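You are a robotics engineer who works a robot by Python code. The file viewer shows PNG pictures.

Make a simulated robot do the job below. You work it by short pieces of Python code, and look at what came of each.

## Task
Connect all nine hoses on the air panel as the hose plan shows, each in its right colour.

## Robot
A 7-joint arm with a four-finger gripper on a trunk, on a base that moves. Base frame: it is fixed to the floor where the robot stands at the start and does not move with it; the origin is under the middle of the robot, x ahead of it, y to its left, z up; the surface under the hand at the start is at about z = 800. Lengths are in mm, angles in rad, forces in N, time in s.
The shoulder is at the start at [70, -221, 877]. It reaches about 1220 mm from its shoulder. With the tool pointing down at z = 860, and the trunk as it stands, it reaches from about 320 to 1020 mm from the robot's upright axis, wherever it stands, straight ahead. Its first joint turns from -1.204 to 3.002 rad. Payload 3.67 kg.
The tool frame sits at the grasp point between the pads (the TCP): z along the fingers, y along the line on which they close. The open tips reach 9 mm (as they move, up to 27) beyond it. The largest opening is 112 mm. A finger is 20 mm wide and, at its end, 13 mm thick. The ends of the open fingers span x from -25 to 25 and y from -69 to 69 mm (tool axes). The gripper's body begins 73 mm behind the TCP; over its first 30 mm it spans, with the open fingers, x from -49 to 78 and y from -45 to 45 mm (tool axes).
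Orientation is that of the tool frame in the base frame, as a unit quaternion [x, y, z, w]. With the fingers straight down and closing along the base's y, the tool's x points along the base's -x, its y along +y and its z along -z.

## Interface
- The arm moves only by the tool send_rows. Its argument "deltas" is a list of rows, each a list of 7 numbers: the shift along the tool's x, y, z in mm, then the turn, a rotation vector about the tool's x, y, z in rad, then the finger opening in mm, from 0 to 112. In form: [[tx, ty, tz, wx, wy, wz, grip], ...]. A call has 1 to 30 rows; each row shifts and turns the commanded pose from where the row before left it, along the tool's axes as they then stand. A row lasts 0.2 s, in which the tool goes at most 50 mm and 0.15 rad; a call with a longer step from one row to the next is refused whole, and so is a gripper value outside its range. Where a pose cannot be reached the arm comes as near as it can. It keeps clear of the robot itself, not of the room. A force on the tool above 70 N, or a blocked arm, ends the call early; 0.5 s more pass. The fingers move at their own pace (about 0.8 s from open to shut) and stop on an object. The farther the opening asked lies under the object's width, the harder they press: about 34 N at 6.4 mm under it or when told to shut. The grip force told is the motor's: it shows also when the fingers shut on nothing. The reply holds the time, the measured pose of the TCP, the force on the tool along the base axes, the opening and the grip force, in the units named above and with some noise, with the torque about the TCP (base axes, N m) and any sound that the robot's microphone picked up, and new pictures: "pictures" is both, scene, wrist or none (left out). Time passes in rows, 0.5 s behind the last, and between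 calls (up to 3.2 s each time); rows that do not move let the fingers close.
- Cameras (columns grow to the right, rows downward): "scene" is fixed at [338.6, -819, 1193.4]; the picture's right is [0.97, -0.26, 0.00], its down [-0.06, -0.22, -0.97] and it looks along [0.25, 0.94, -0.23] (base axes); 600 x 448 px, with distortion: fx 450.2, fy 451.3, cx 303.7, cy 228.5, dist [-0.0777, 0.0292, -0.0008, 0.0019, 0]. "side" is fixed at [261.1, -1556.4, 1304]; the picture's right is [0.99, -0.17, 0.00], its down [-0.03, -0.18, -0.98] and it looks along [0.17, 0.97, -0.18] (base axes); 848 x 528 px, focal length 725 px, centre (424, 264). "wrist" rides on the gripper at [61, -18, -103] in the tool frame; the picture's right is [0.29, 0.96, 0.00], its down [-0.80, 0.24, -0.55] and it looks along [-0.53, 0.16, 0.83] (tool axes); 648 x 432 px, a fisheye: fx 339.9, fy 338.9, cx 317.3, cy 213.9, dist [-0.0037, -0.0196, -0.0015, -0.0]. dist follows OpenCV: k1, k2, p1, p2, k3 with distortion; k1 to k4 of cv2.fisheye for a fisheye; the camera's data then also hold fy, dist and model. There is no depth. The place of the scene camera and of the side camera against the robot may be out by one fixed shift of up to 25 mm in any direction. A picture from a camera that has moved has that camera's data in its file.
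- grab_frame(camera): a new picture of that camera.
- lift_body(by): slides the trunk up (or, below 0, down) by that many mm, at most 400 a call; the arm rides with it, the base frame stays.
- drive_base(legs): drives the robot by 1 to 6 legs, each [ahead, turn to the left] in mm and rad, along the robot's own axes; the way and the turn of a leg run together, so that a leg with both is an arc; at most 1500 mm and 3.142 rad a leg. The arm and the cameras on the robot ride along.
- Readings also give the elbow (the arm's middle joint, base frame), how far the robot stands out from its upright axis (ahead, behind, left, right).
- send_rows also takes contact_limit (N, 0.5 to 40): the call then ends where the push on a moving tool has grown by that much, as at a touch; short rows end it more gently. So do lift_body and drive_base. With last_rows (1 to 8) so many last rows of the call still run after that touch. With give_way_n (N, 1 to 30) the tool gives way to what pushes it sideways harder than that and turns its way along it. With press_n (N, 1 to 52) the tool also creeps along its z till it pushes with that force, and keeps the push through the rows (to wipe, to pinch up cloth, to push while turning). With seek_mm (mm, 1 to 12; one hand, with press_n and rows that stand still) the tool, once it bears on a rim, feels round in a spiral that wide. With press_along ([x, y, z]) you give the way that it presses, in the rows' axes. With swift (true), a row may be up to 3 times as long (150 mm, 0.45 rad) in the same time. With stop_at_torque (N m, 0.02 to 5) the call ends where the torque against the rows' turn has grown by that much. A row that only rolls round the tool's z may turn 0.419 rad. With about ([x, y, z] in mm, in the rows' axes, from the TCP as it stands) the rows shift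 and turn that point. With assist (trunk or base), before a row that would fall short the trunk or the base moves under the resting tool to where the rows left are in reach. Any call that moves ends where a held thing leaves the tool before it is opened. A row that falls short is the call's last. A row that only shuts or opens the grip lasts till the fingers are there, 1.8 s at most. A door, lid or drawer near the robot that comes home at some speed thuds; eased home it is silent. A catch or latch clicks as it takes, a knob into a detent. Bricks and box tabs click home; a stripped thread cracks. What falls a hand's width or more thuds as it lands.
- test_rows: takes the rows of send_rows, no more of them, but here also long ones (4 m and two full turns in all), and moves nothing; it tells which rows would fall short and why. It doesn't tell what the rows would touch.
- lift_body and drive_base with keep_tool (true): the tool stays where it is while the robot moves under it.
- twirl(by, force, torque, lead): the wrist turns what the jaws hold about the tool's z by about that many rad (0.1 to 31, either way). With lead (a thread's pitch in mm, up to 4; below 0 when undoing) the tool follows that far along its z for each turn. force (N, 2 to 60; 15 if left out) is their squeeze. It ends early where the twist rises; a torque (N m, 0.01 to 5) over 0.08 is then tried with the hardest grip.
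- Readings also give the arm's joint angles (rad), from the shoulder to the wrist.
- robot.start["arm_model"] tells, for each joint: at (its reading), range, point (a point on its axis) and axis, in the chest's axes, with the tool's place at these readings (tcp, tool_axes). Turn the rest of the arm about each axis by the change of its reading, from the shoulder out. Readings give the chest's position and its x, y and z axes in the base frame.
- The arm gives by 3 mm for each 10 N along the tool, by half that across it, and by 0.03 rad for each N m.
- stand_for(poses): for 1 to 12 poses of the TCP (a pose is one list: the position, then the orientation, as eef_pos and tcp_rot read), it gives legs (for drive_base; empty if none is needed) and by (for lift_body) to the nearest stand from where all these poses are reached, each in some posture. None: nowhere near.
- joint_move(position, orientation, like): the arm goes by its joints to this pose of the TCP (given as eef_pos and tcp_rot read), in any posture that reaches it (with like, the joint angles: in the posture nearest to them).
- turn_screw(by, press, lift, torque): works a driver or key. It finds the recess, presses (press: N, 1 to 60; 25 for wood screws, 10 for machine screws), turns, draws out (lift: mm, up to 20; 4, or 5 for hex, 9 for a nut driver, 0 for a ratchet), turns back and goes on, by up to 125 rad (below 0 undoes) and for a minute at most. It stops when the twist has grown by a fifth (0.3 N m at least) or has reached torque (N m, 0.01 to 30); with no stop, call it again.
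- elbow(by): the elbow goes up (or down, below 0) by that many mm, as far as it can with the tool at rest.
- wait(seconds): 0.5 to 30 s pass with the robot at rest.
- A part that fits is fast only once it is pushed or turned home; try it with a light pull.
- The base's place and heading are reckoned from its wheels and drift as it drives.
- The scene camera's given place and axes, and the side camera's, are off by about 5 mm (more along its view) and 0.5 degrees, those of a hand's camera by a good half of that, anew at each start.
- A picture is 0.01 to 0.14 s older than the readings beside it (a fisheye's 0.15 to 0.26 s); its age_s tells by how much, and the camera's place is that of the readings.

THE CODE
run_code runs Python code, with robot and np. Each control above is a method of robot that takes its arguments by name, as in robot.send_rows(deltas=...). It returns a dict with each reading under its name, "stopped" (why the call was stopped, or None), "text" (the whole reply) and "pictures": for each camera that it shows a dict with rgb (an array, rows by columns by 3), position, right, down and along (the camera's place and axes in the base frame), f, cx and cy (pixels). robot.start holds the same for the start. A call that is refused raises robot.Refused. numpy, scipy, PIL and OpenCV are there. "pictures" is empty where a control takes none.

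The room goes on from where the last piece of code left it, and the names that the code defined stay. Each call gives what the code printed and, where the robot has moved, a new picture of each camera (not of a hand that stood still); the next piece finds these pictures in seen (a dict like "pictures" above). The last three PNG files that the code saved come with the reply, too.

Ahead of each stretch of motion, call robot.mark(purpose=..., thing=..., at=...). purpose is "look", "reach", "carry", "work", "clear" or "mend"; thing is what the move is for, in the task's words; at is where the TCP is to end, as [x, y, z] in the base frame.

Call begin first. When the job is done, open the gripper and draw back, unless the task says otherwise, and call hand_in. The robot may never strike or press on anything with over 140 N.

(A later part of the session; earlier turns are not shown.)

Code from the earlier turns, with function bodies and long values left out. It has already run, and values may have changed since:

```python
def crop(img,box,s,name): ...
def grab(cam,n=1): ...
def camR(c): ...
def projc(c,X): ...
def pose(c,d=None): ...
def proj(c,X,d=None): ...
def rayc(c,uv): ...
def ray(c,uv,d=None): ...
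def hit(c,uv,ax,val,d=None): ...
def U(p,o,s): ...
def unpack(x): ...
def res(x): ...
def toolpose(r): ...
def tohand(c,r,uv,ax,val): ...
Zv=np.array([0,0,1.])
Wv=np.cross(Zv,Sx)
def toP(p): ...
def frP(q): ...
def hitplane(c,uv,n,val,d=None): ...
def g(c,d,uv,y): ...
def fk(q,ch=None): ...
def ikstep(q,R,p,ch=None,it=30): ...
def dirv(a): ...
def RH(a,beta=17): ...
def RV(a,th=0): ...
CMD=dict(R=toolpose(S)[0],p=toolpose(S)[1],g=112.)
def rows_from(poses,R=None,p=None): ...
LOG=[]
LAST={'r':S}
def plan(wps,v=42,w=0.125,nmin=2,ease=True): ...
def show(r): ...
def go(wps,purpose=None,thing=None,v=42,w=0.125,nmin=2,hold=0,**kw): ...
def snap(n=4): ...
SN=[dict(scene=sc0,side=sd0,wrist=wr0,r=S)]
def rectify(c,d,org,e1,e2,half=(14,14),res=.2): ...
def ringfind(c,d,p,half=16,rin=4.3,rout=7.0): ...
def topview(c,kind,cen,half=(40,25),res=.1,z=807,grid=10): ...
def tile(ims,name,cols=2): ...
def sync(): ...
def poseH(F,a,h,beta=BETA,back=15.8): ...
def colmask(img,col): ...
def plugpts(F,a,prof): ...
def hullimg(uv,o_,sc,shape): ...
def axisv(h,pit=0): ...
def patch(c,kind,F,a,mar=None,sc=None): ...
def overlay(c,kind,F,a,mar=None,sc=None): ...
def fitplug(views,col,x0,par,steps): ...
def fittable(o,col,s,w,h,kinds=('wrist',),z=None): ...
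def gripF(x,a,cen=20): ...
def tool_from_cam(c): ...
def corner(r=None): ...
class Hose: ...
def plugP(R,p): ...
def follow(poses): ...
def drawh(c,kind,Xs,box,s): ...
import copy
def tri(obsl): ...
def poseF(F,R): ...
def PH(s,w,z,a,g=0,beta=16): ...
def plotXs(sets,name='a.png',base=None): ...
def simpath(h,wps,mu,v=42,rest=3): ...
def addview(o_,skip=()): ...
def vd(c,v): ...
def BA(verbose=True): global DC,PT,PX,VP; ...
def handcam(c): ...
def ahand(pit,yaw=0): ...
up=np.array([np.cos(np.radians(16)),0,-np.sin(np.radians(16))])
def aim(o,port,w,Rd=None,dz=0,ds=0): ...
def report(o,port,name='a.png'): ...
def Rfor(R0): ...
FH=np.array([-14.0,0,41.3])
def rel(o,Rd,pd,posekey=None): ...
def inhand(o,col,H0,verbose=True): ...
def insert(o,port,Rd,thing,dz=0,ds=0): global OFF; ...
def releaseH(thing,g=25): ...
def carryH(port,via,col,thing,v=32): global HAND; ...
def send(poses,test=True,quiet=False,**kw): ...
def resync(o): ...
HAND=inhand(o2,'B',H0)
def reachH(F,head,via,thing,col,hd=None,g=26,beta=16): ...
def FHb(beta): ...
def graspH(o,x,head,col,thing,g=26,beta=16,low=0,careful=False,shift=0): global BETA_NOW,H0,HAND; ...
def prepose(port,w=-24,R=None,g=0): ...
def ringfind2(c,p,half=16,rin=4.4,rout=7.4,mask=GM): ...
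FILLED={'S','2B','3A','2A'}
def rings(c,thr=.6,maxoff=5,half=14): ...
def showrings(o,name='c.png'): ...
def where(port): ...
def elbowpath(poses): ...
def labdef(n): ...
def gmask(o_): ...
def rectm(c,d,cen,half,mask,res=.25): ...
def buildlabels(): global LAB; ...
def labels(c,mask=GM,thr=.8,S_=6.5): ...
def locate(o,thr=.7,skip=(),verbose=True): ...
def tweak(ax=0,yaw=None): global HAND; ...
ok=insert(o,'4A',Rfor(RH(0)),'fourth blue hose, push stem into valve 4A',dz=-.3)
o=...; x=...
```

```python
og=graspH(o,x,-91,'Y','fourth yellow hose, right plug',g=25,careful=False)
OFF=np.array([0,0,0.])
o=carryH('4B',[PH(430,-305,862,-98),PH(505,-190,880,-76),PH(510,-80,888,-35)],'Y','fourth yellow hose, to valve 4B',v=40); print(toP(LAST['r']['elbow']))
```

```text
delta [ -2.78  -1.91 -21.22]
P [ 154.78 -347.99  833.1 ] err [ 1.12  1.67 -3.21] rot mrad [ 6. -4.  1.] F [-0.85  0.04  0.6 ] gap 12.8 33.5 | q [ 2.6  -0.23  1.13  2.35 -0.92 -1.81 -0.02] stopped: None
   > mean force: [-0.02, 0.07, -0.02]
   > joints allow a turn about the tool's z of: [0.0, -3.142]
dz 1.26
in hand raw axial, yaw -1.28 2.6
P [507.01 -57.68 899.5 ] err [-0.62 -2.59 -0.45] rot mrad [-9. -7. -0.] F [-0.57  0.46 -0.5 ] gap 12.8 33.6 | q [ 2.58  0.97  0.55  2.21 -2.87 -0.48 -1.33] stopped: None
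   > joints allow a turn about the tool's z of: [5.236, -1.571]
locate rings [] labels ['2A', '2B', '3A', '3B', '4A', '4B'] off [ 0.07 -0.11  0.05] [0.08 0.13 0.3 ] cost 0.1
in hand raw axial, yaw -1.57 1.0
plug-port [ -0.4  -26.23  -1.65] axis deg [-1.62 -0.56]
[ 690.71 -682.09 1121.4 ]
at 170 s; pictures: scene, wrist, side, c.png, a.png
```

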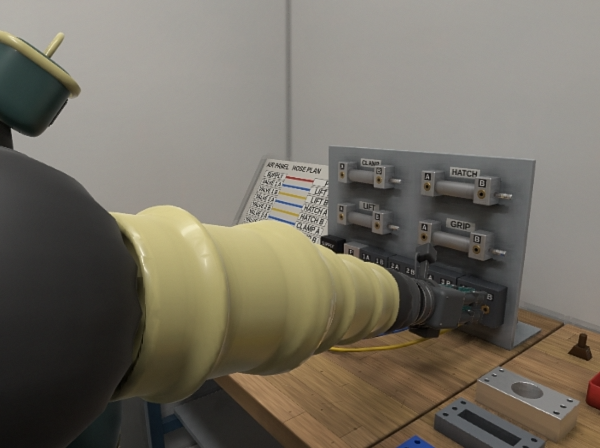

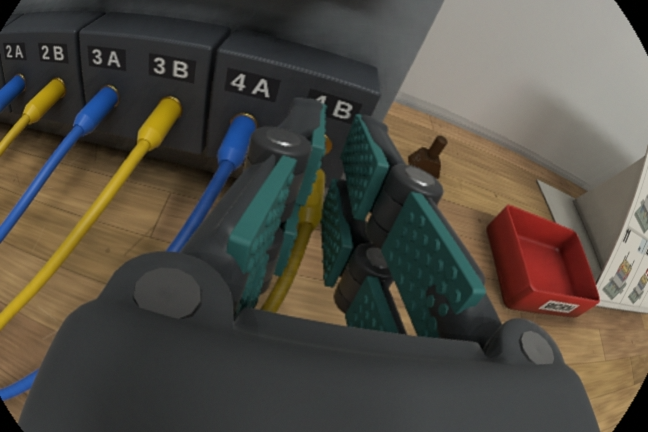

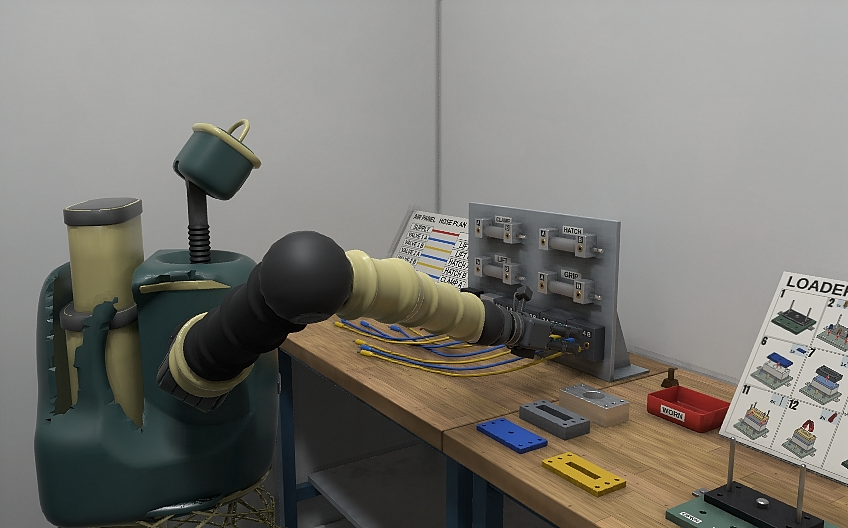

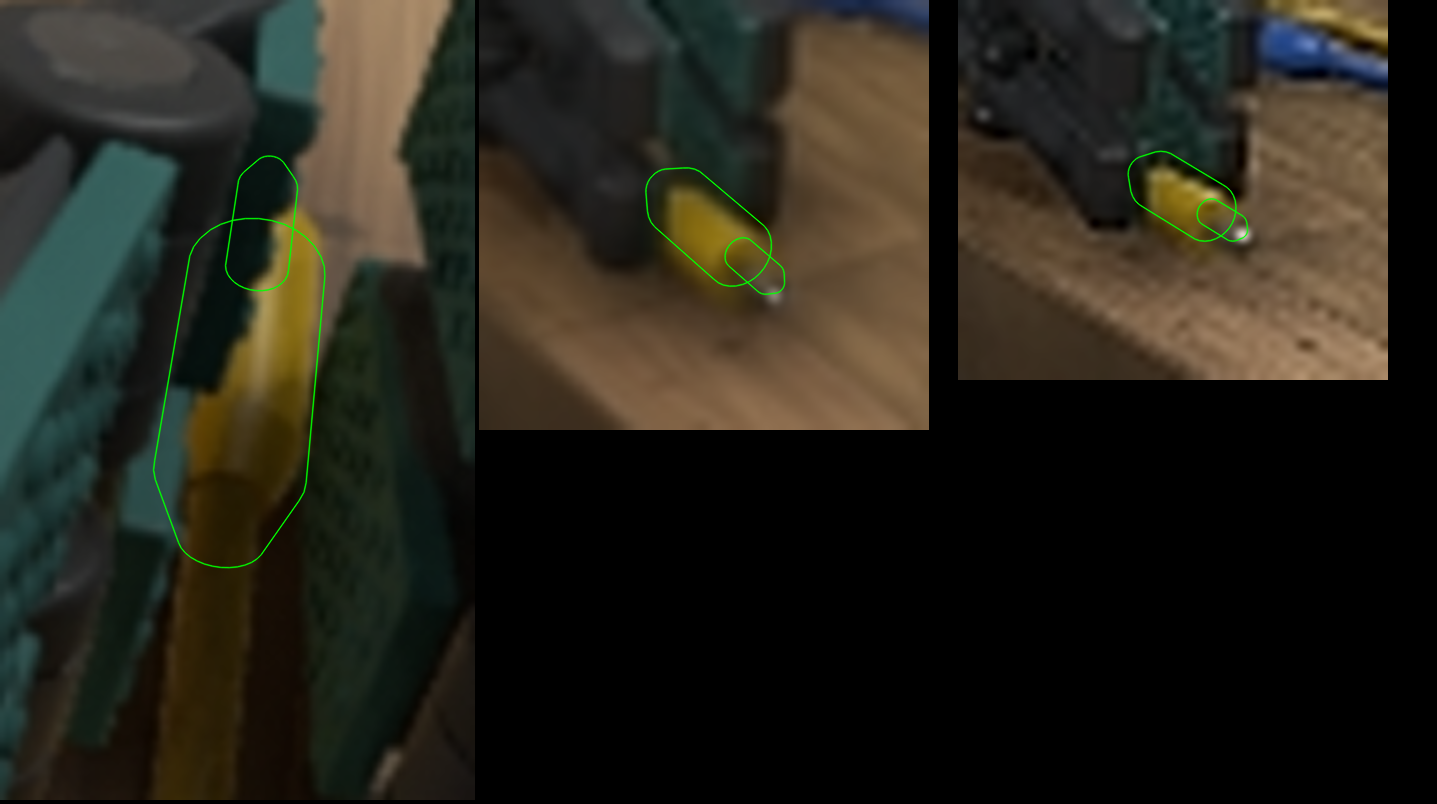

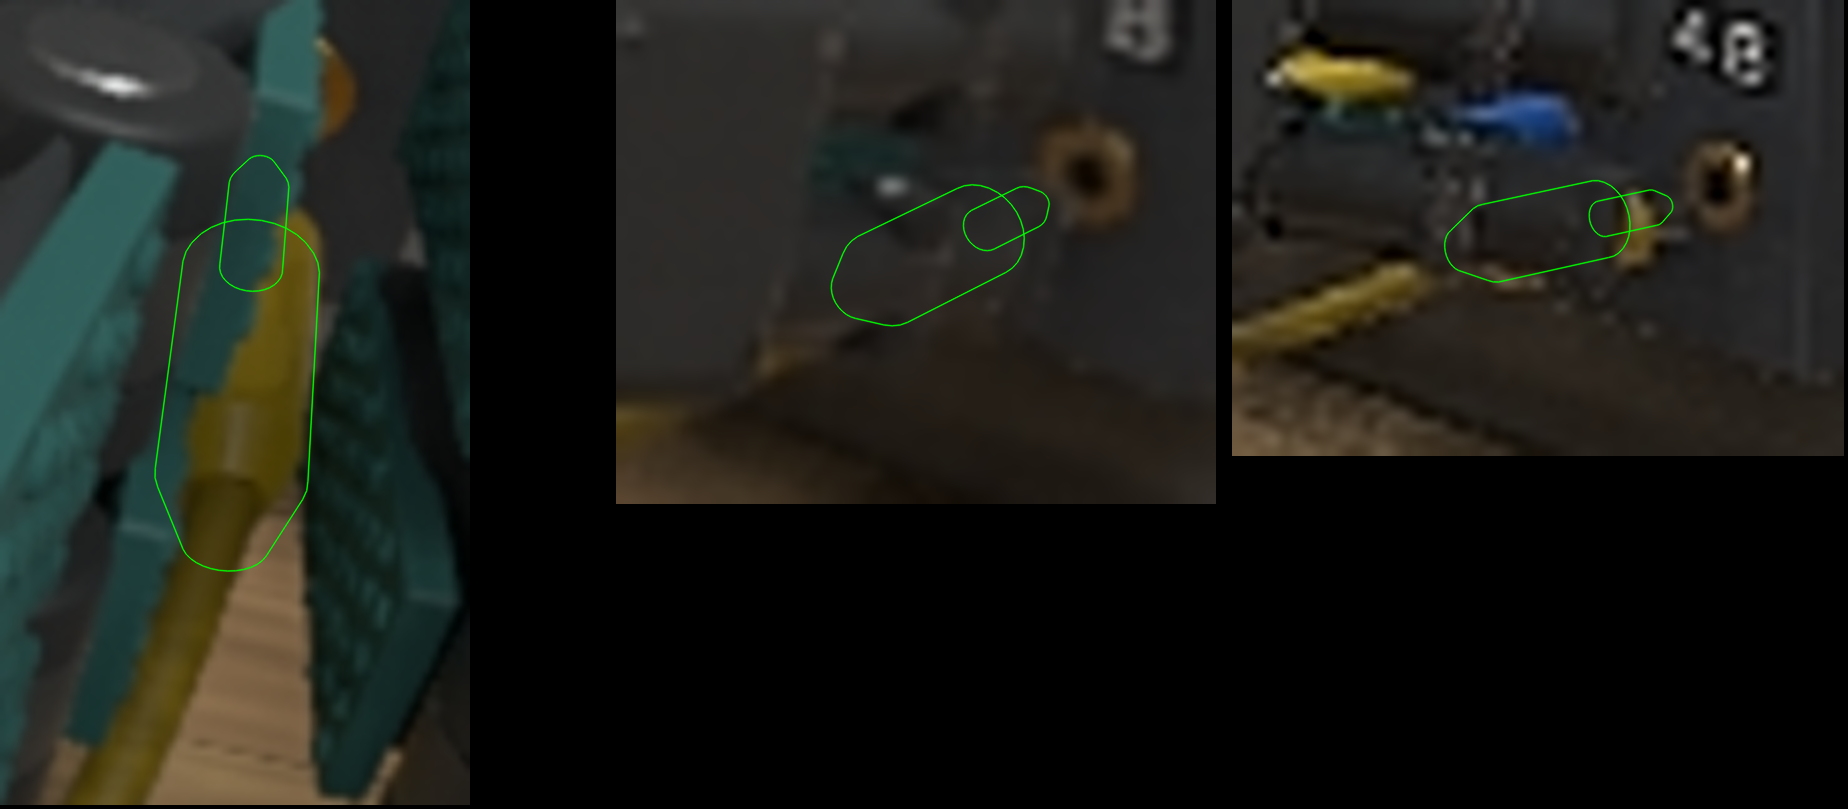

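```python
pre=[o_ for o_ in SN if 'pose' in o_ and o_['r']['finger_gap']<15 and -65<toP(o_['pose'][1])[1]<-50]
print([toP(o_['pose'][1]).round(0) for o_ in pre])
sel=[pre[-5],pre[-4],pre[-3],pre[-2],pre[-1]]
A_=[crop(o_['wrist']['rgb'],(285,150,345,250),6,'t.png') for o_ in sel]
B_=[]
for o_ in sel:
    R,p=o_['pose']; B_.append(overlay(o_['side'],'side',p+R@FH,R@ahand(16),5,12))
tile(A_,'a.png',5); tile(B_,'b.png',5)
for r_ in LOG[-4:]: print(toP(r_['eef_pos']),r_['finger_gap'])
```

```text
[array([ 94., -52., 900.]), array([344., -59., 899.]), array([386., -54., 897.]), array([305., -59., 898.]), array([171., -58., 899.]), array([223., -57., 899.]), array([262., -58., 897.]), array([427., -57., 898.]), array([466., -56., 899.]), array([508., -57., 899.])]
[466.58 -51.85 928.3 ] 25.0
[ 158.   -347.29  854.3 ] 25.0
[ 154.78 -347.99  833.1 ] 12.8
[507.01 -57.68 899.5 ] 12.8
at 170 s; pictures: t.png, a.png
```

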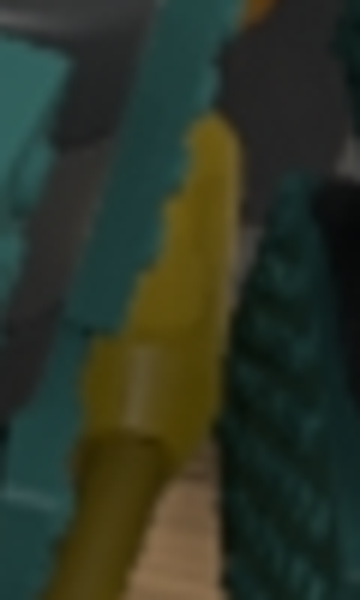

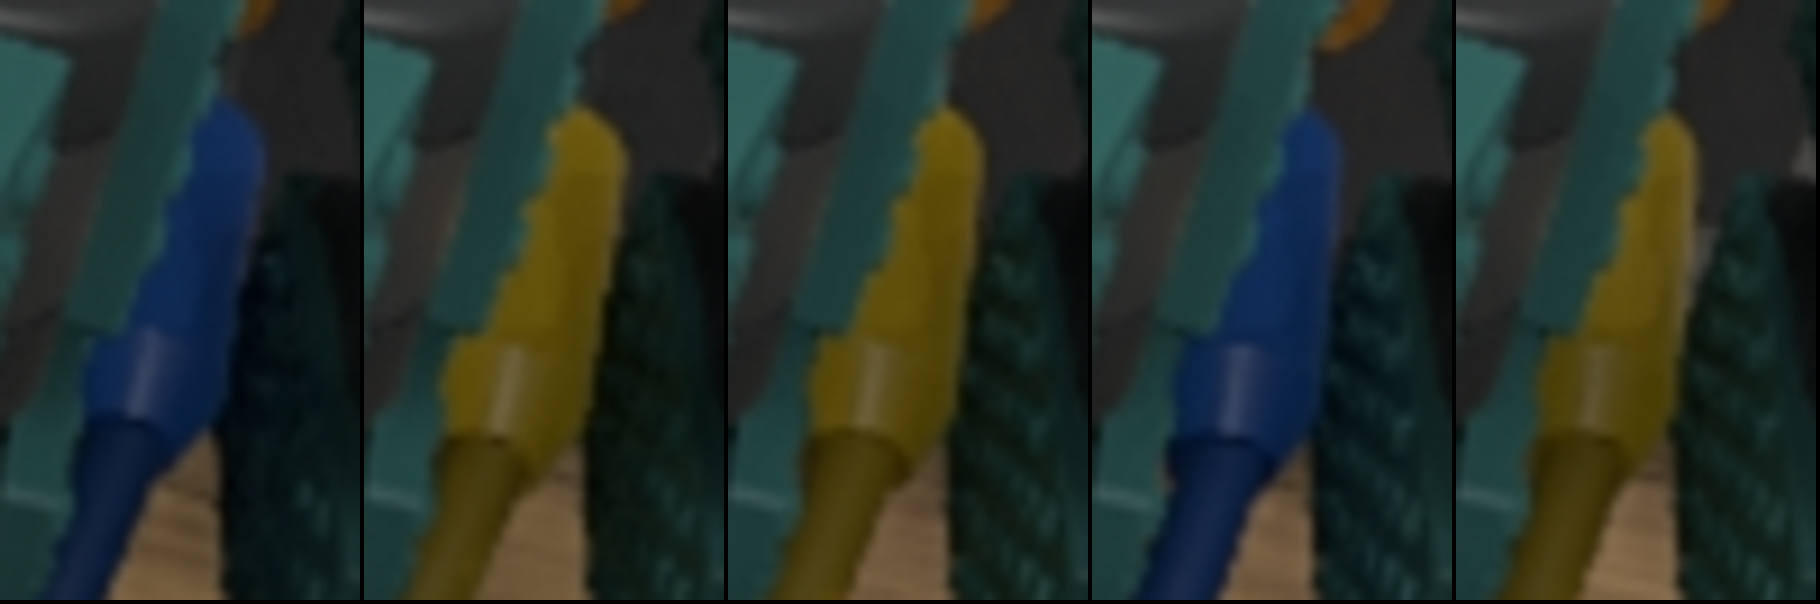

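View /workdir/runs/start0/b.png

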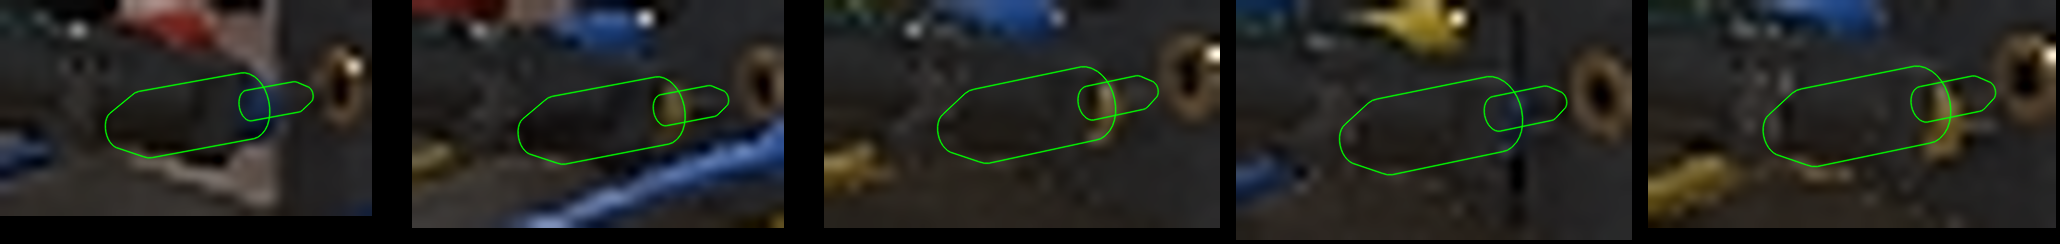

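```python
HAND=dict(F=FH-1.6*up+.9*ahand(16),a=ahand(16)); tweak(0,-.8); resync(o)
ok=insert(o,'4B',Rfor(RH(0)),'fourth yellow hose, push stem into valve 4B',dz=0); print(ok)
if ok: FILLED.add('4B')
o=snap(8)
topview(o['side'],'side',(100,-210),(400,170),.5,804,50).save('b.png')
crop(o['side']['rgb'],(320,300,560,400),7,'a.png')
```

```text
P [506.45 -42.35 901.9 ] err [-0.93 -1.12  1.2 ] rot mrad [ 1.  3. -4.] F [-0.58 -3.67  1.7 ] gap 12.8 33.7 | q [ 2.42  1.04  0.76  2.19 -2.72 -0.54 -1.54] stopped: None
   > joints allow a turn about the tool's z of: [5.411, -1.571]
  at [-0.14 -8.5   0.92]
P [505.85 -35.04 902.2 ] err [ 0.29 -1.33 -0.36] rot mrad [-11.   1.   3.] F [ 0.95 -4.42 -1.2 ] gap 12.8 33.6 | q [ 2.42  1.02  0.75  2.17 -2.7  -0.52 -1.54] stopped: stopped in row 6: the force on the tool changed by as much as was asked; the commanded pose now lies on the row's line, as far along as the tool got
   > joints allow a turn about the tool's z of: [5.411, -1.571]
   > heard: snap
   > stopped in row 6: the force on the tool changed by as much as was asked; the commanded pose now lies on the row's line, as far along as the tool got
  at [ 0.03 -1.44  0.65]
True
at 173 s; pictures: scene, wrist, side, b.png, a.png
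```

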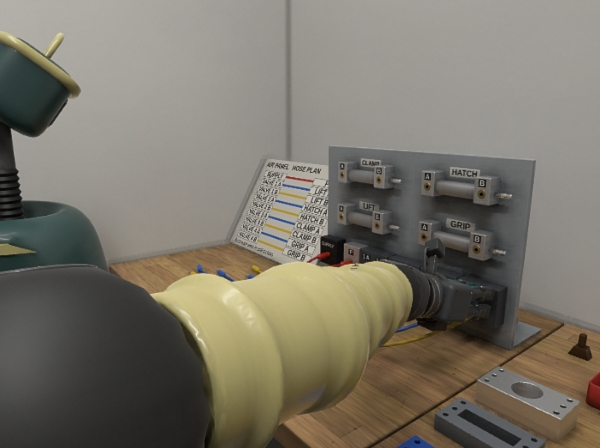

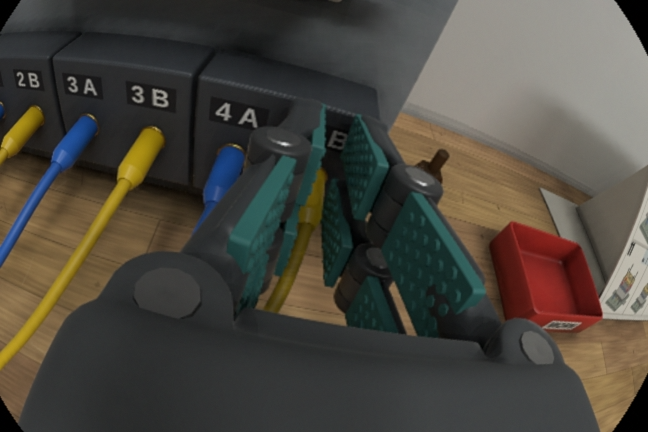

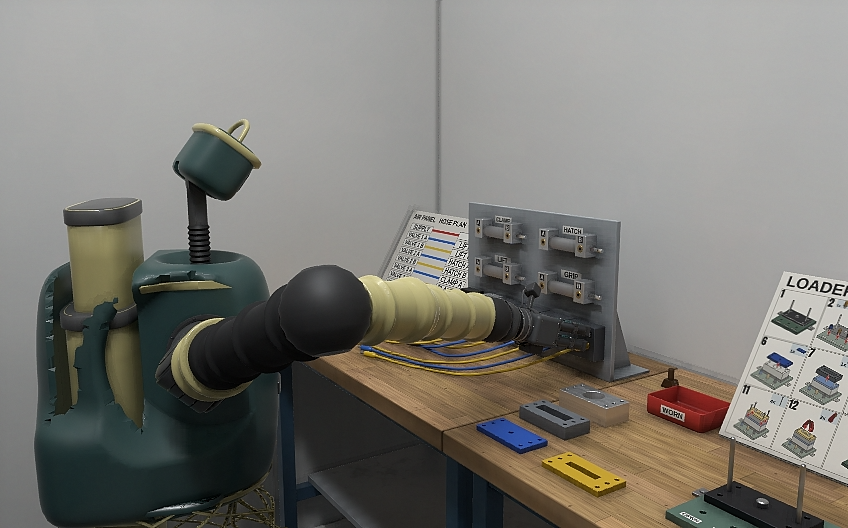

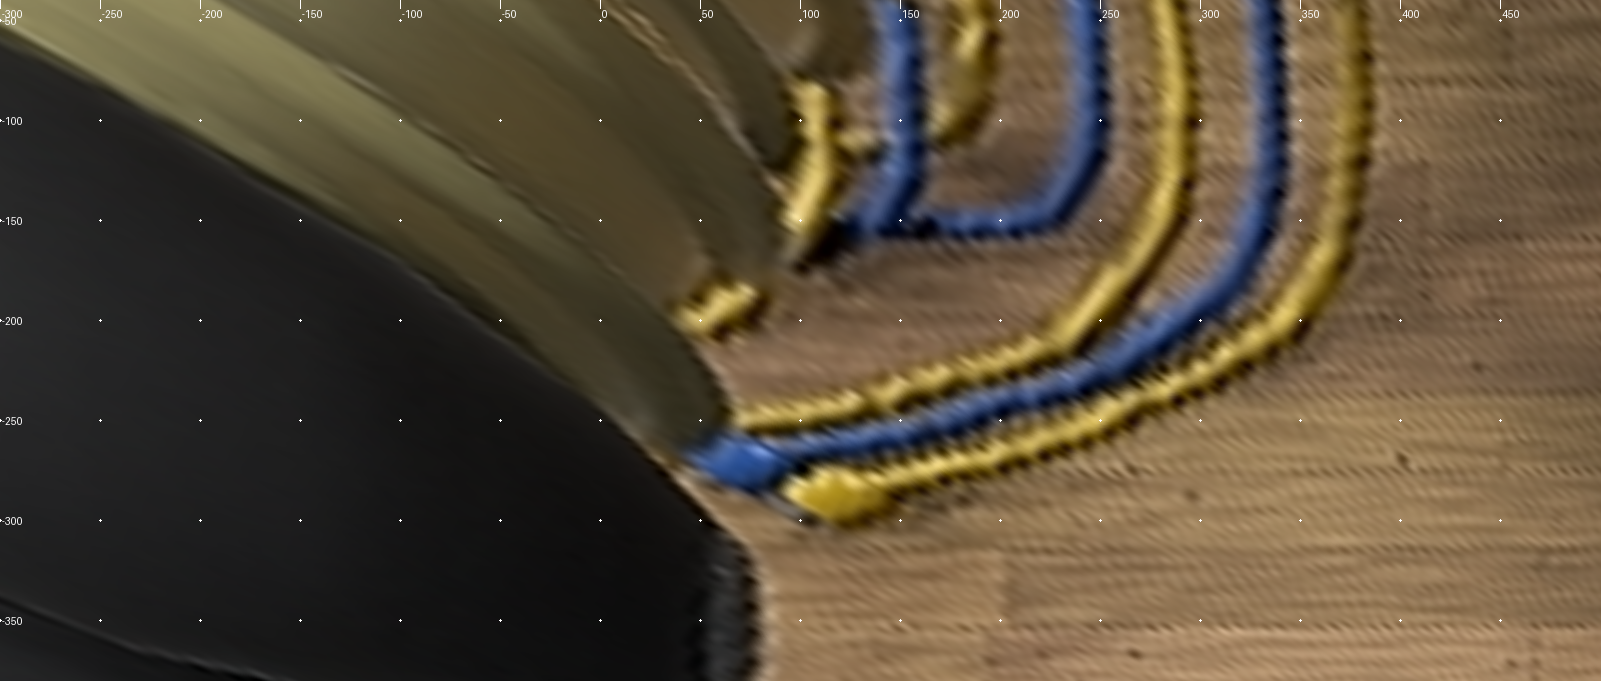

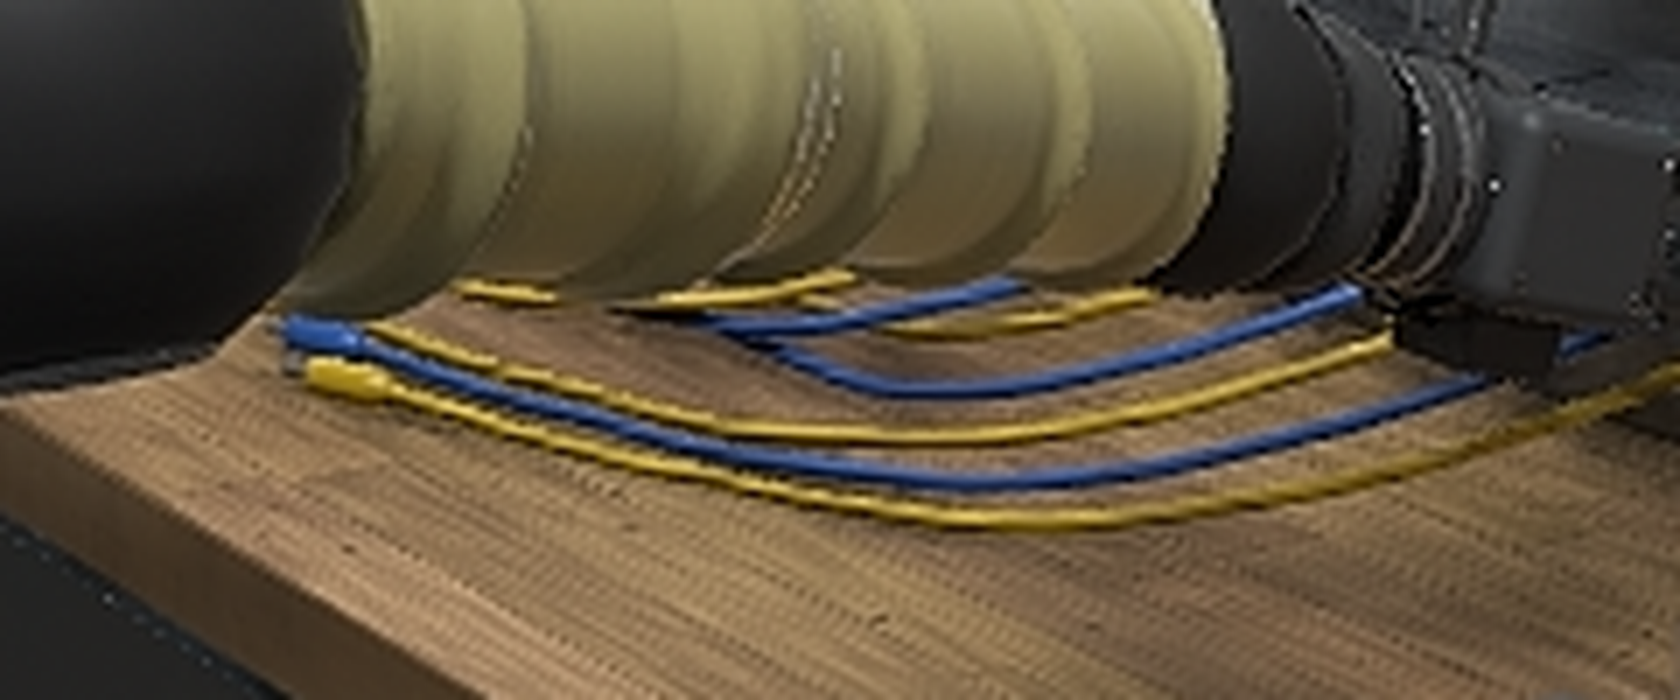

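```python
names=['toP','frP','dirv','RH','RV','PH','poseF','plan','go','send','resync','rel','snap','grab','crop','tile','topview','overlay','handcam','fittable','gripF','tool_from_cam','locate','showrings','report','where','inhand','tweak','Rfor','aim','prepose','reachH','graspH','carryH','insert','releaseH','elbowpath','fk','ikstep']
o=snap(4)
topview(o['scene'],'scene',(100,-180),(480,230),.6,804,50).save('b.png')
crop(o['scene']['rgb'],(0,0,600,448),2,'a.png')
crop(o['side']['rgb'],(250,120,700,420),3,'c.png')
```

```text
at 173 s; pictures: b.png, a.png, c.png
```

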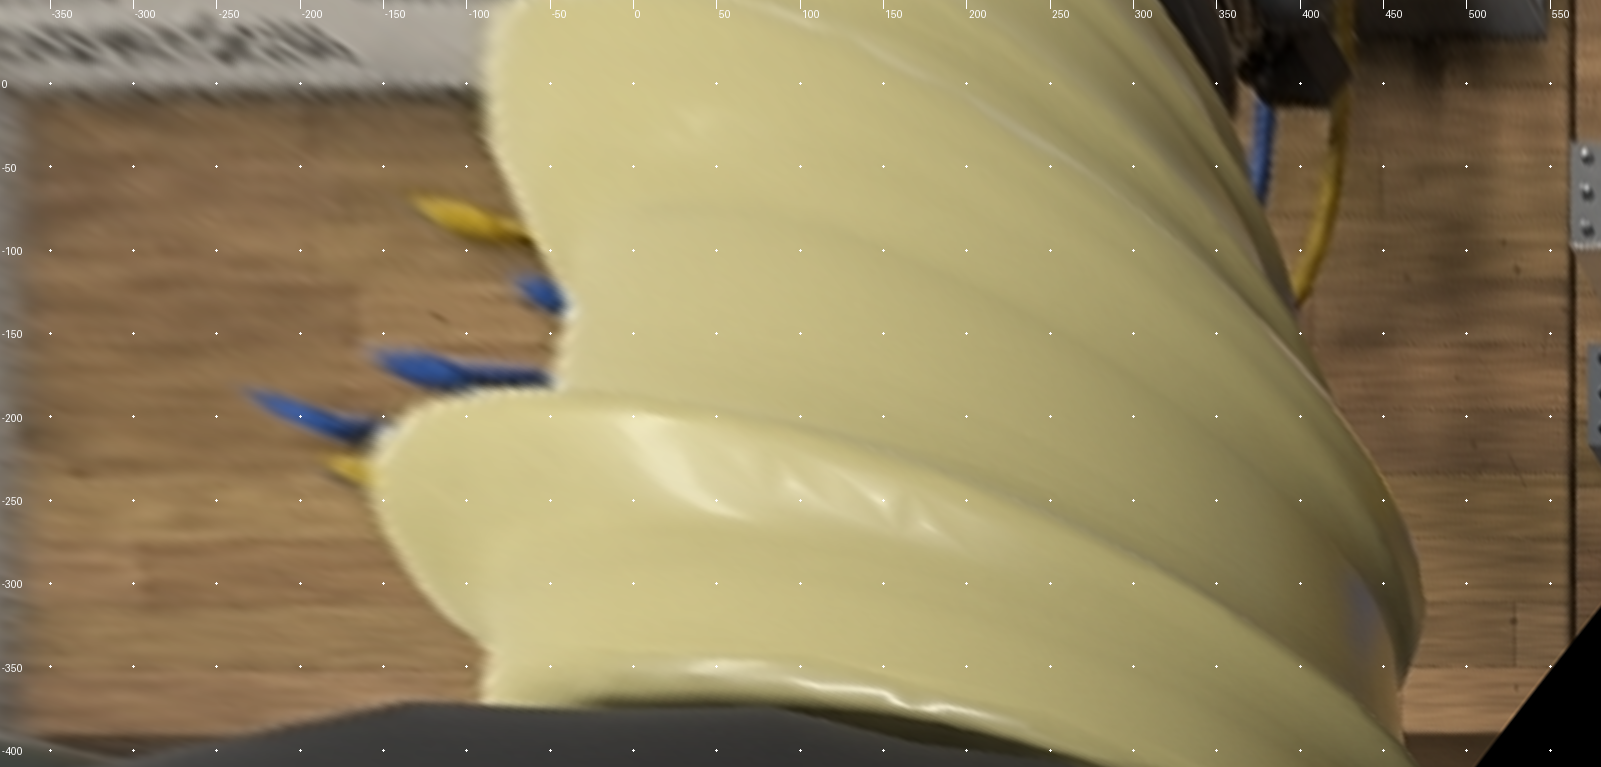

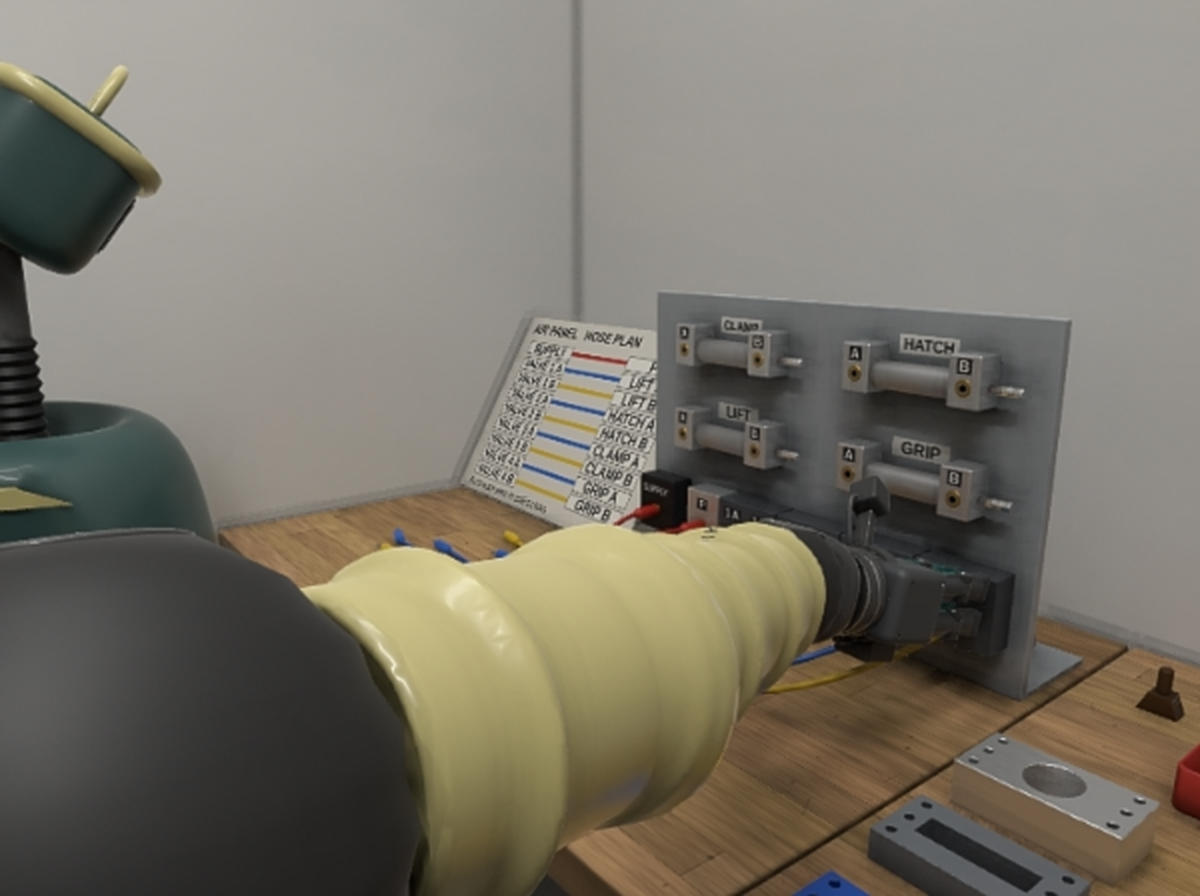

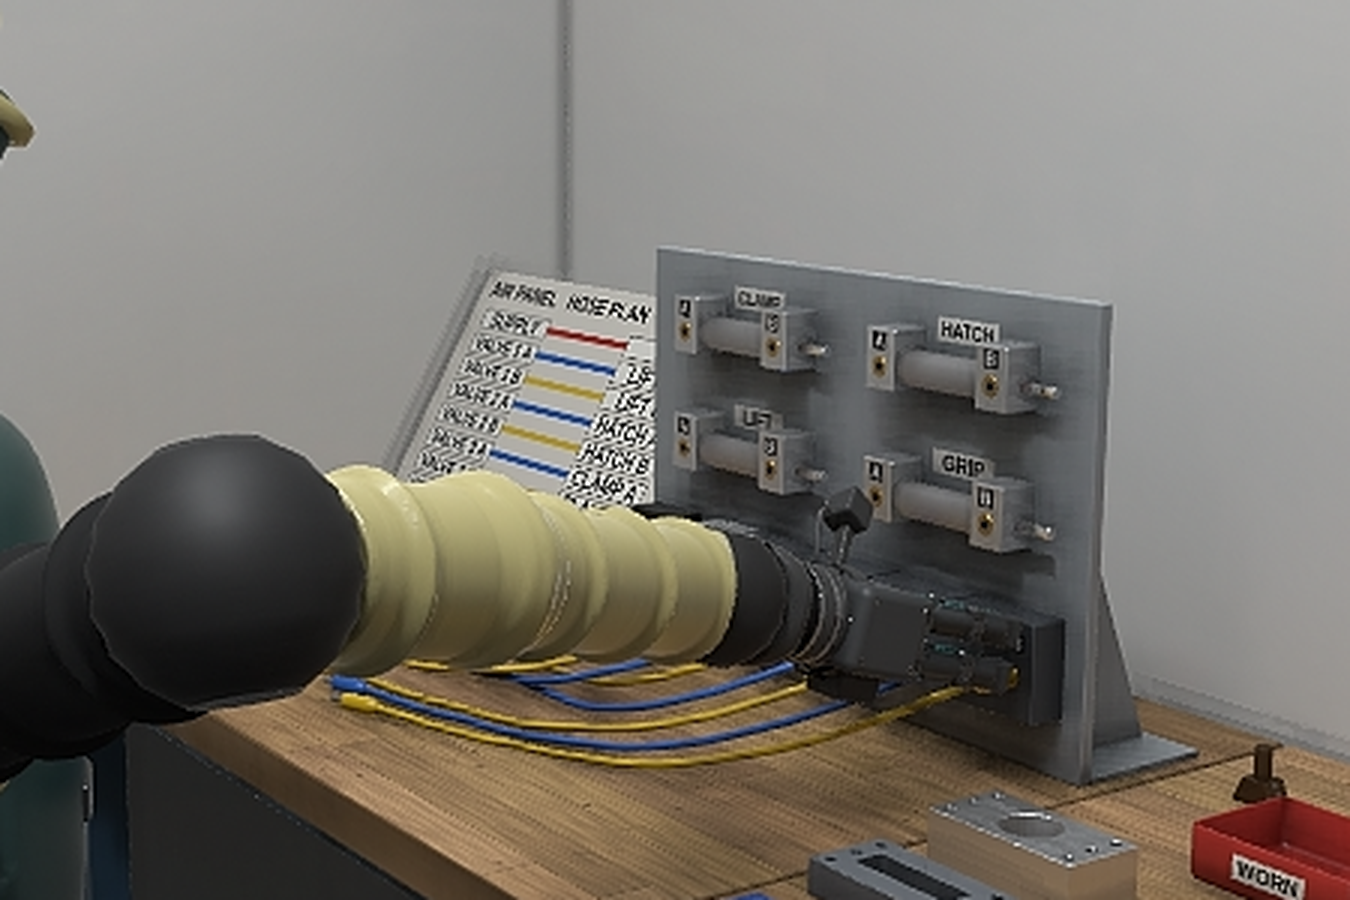

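```python
print(toP(CMD['p']),CMD['g'],HAND,BETA_NOW)
C0=copy.deepcopy(CMD)
Rg,pg=poseH((104,-290),95,26,17,back=17)
via=[(CMD['R'],CMD['p']-Wv*22+Zv*28,25),PH(400,-95,935,25,24),PH(230,-200,915,65,24)]
poses=plan(via+[(Rg,pg+Zv*35-dirv(95)*15,22),(Rg,pg,22)])
print(len(poses)); elbowpath(poses); print(robot.test_rows(deltas=rows_from(poses)[:30])['text'])
for k in (-2,-3,-4,-5):
    print(k, SN[k]['r']['clock'])
topview(SN[-2]['side'],'side',(200,-200),(380,200),.5,804,50).save('a.png')
topview(SN[-1]['side'],'side',(200,-200),(380,200),.5,804,50).save('b.png')
```

```text
[505.57 -33.71 902.56] 0 {'F': array([-15.29,  -0.28,  42.6 ]), 'a': array([ 0.28, -0.01,  0.96])} 16
18
elbow max w -562.0 min z 1084.0 end [ 629. -562. 1185.] q [ 2.48  0.69  0.65  2.37 -2.6   0.78 -2.13]
every row is in reach
-2 173.4
-3 169.4
-4 164.1
-5 162.1
at 173 s; pictures: scene, wrist, side, a.png, b.png
```

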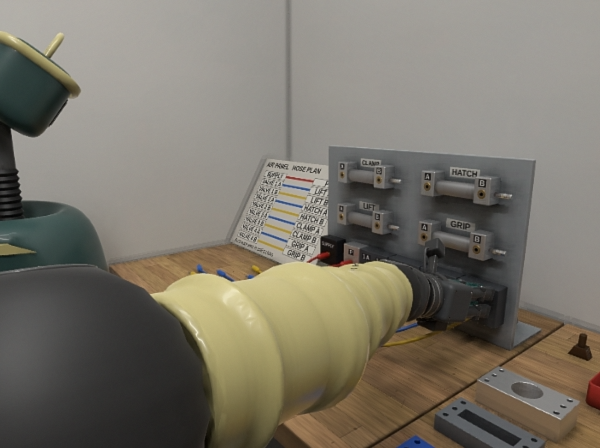

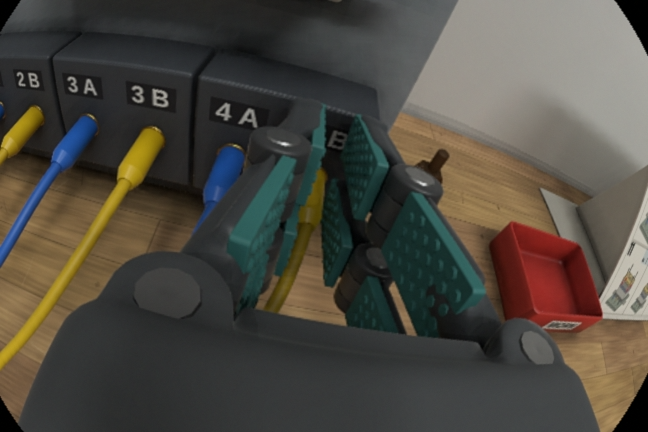

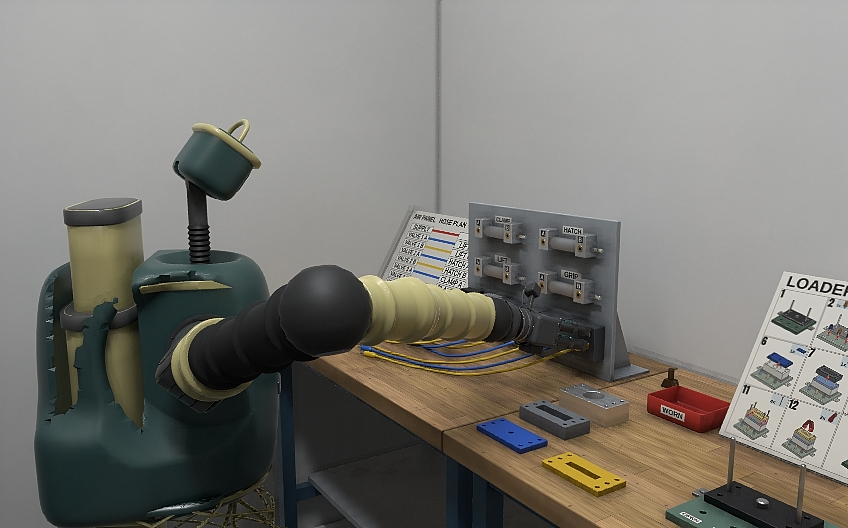

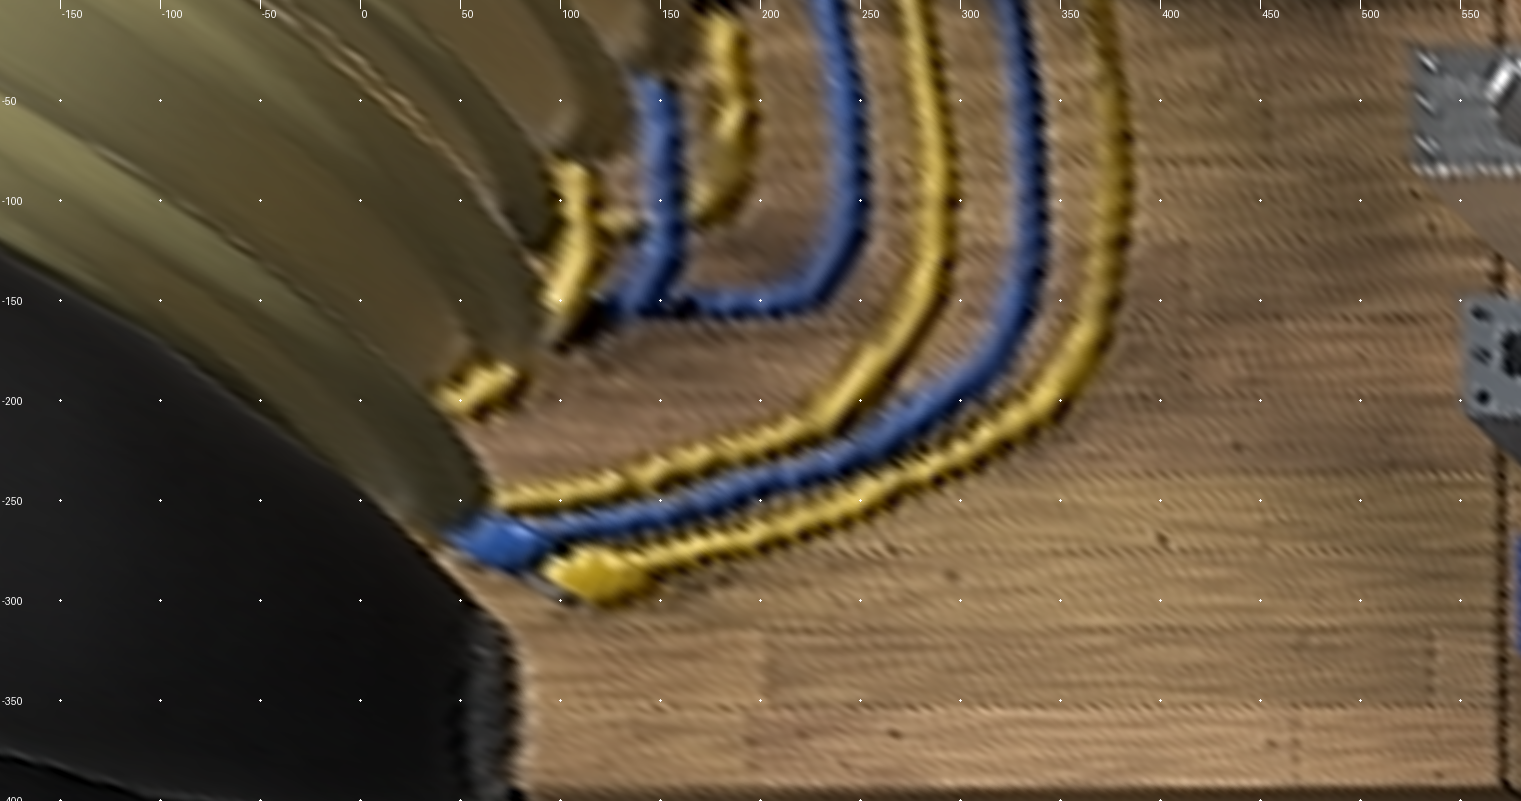

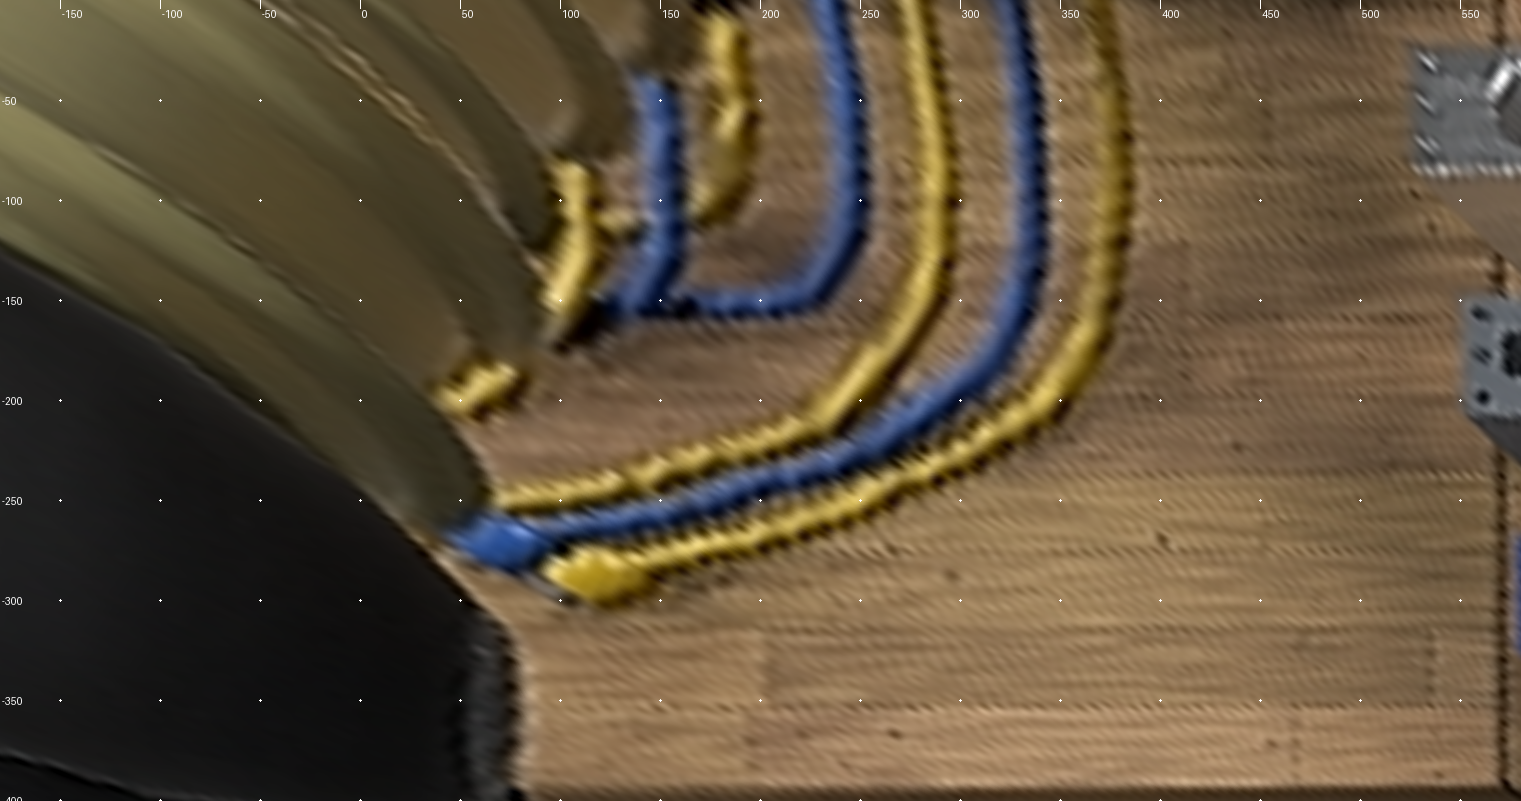

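```python
releaseH('fourth yellow hose')
o,x=reachH((104,-290),95,[PH(400,-95,935,25,24),PH(230,-200,915,65,24)],'fourth yellow hose, loose end','Y',hd=100,g=20,beta=17)
```

```text
P [ 141.43 -286.95  858.1 ] err [ 2.53 -0.    0.24] rot mrad [5. 6. 3.] F [ 0.23 -0.75 -0.4 ] gap 20.3 0.1 | q [ 2.51  0.65  0.6   2.37 -2.53  0.82 -2.21] stopped: None
   > joints allow a turn about the tool's z of: [4.538, -1.047]
plug [ 116.61 -296.92  111.24]
at 179 s; pictures: scene, wrist, side, b.png
```

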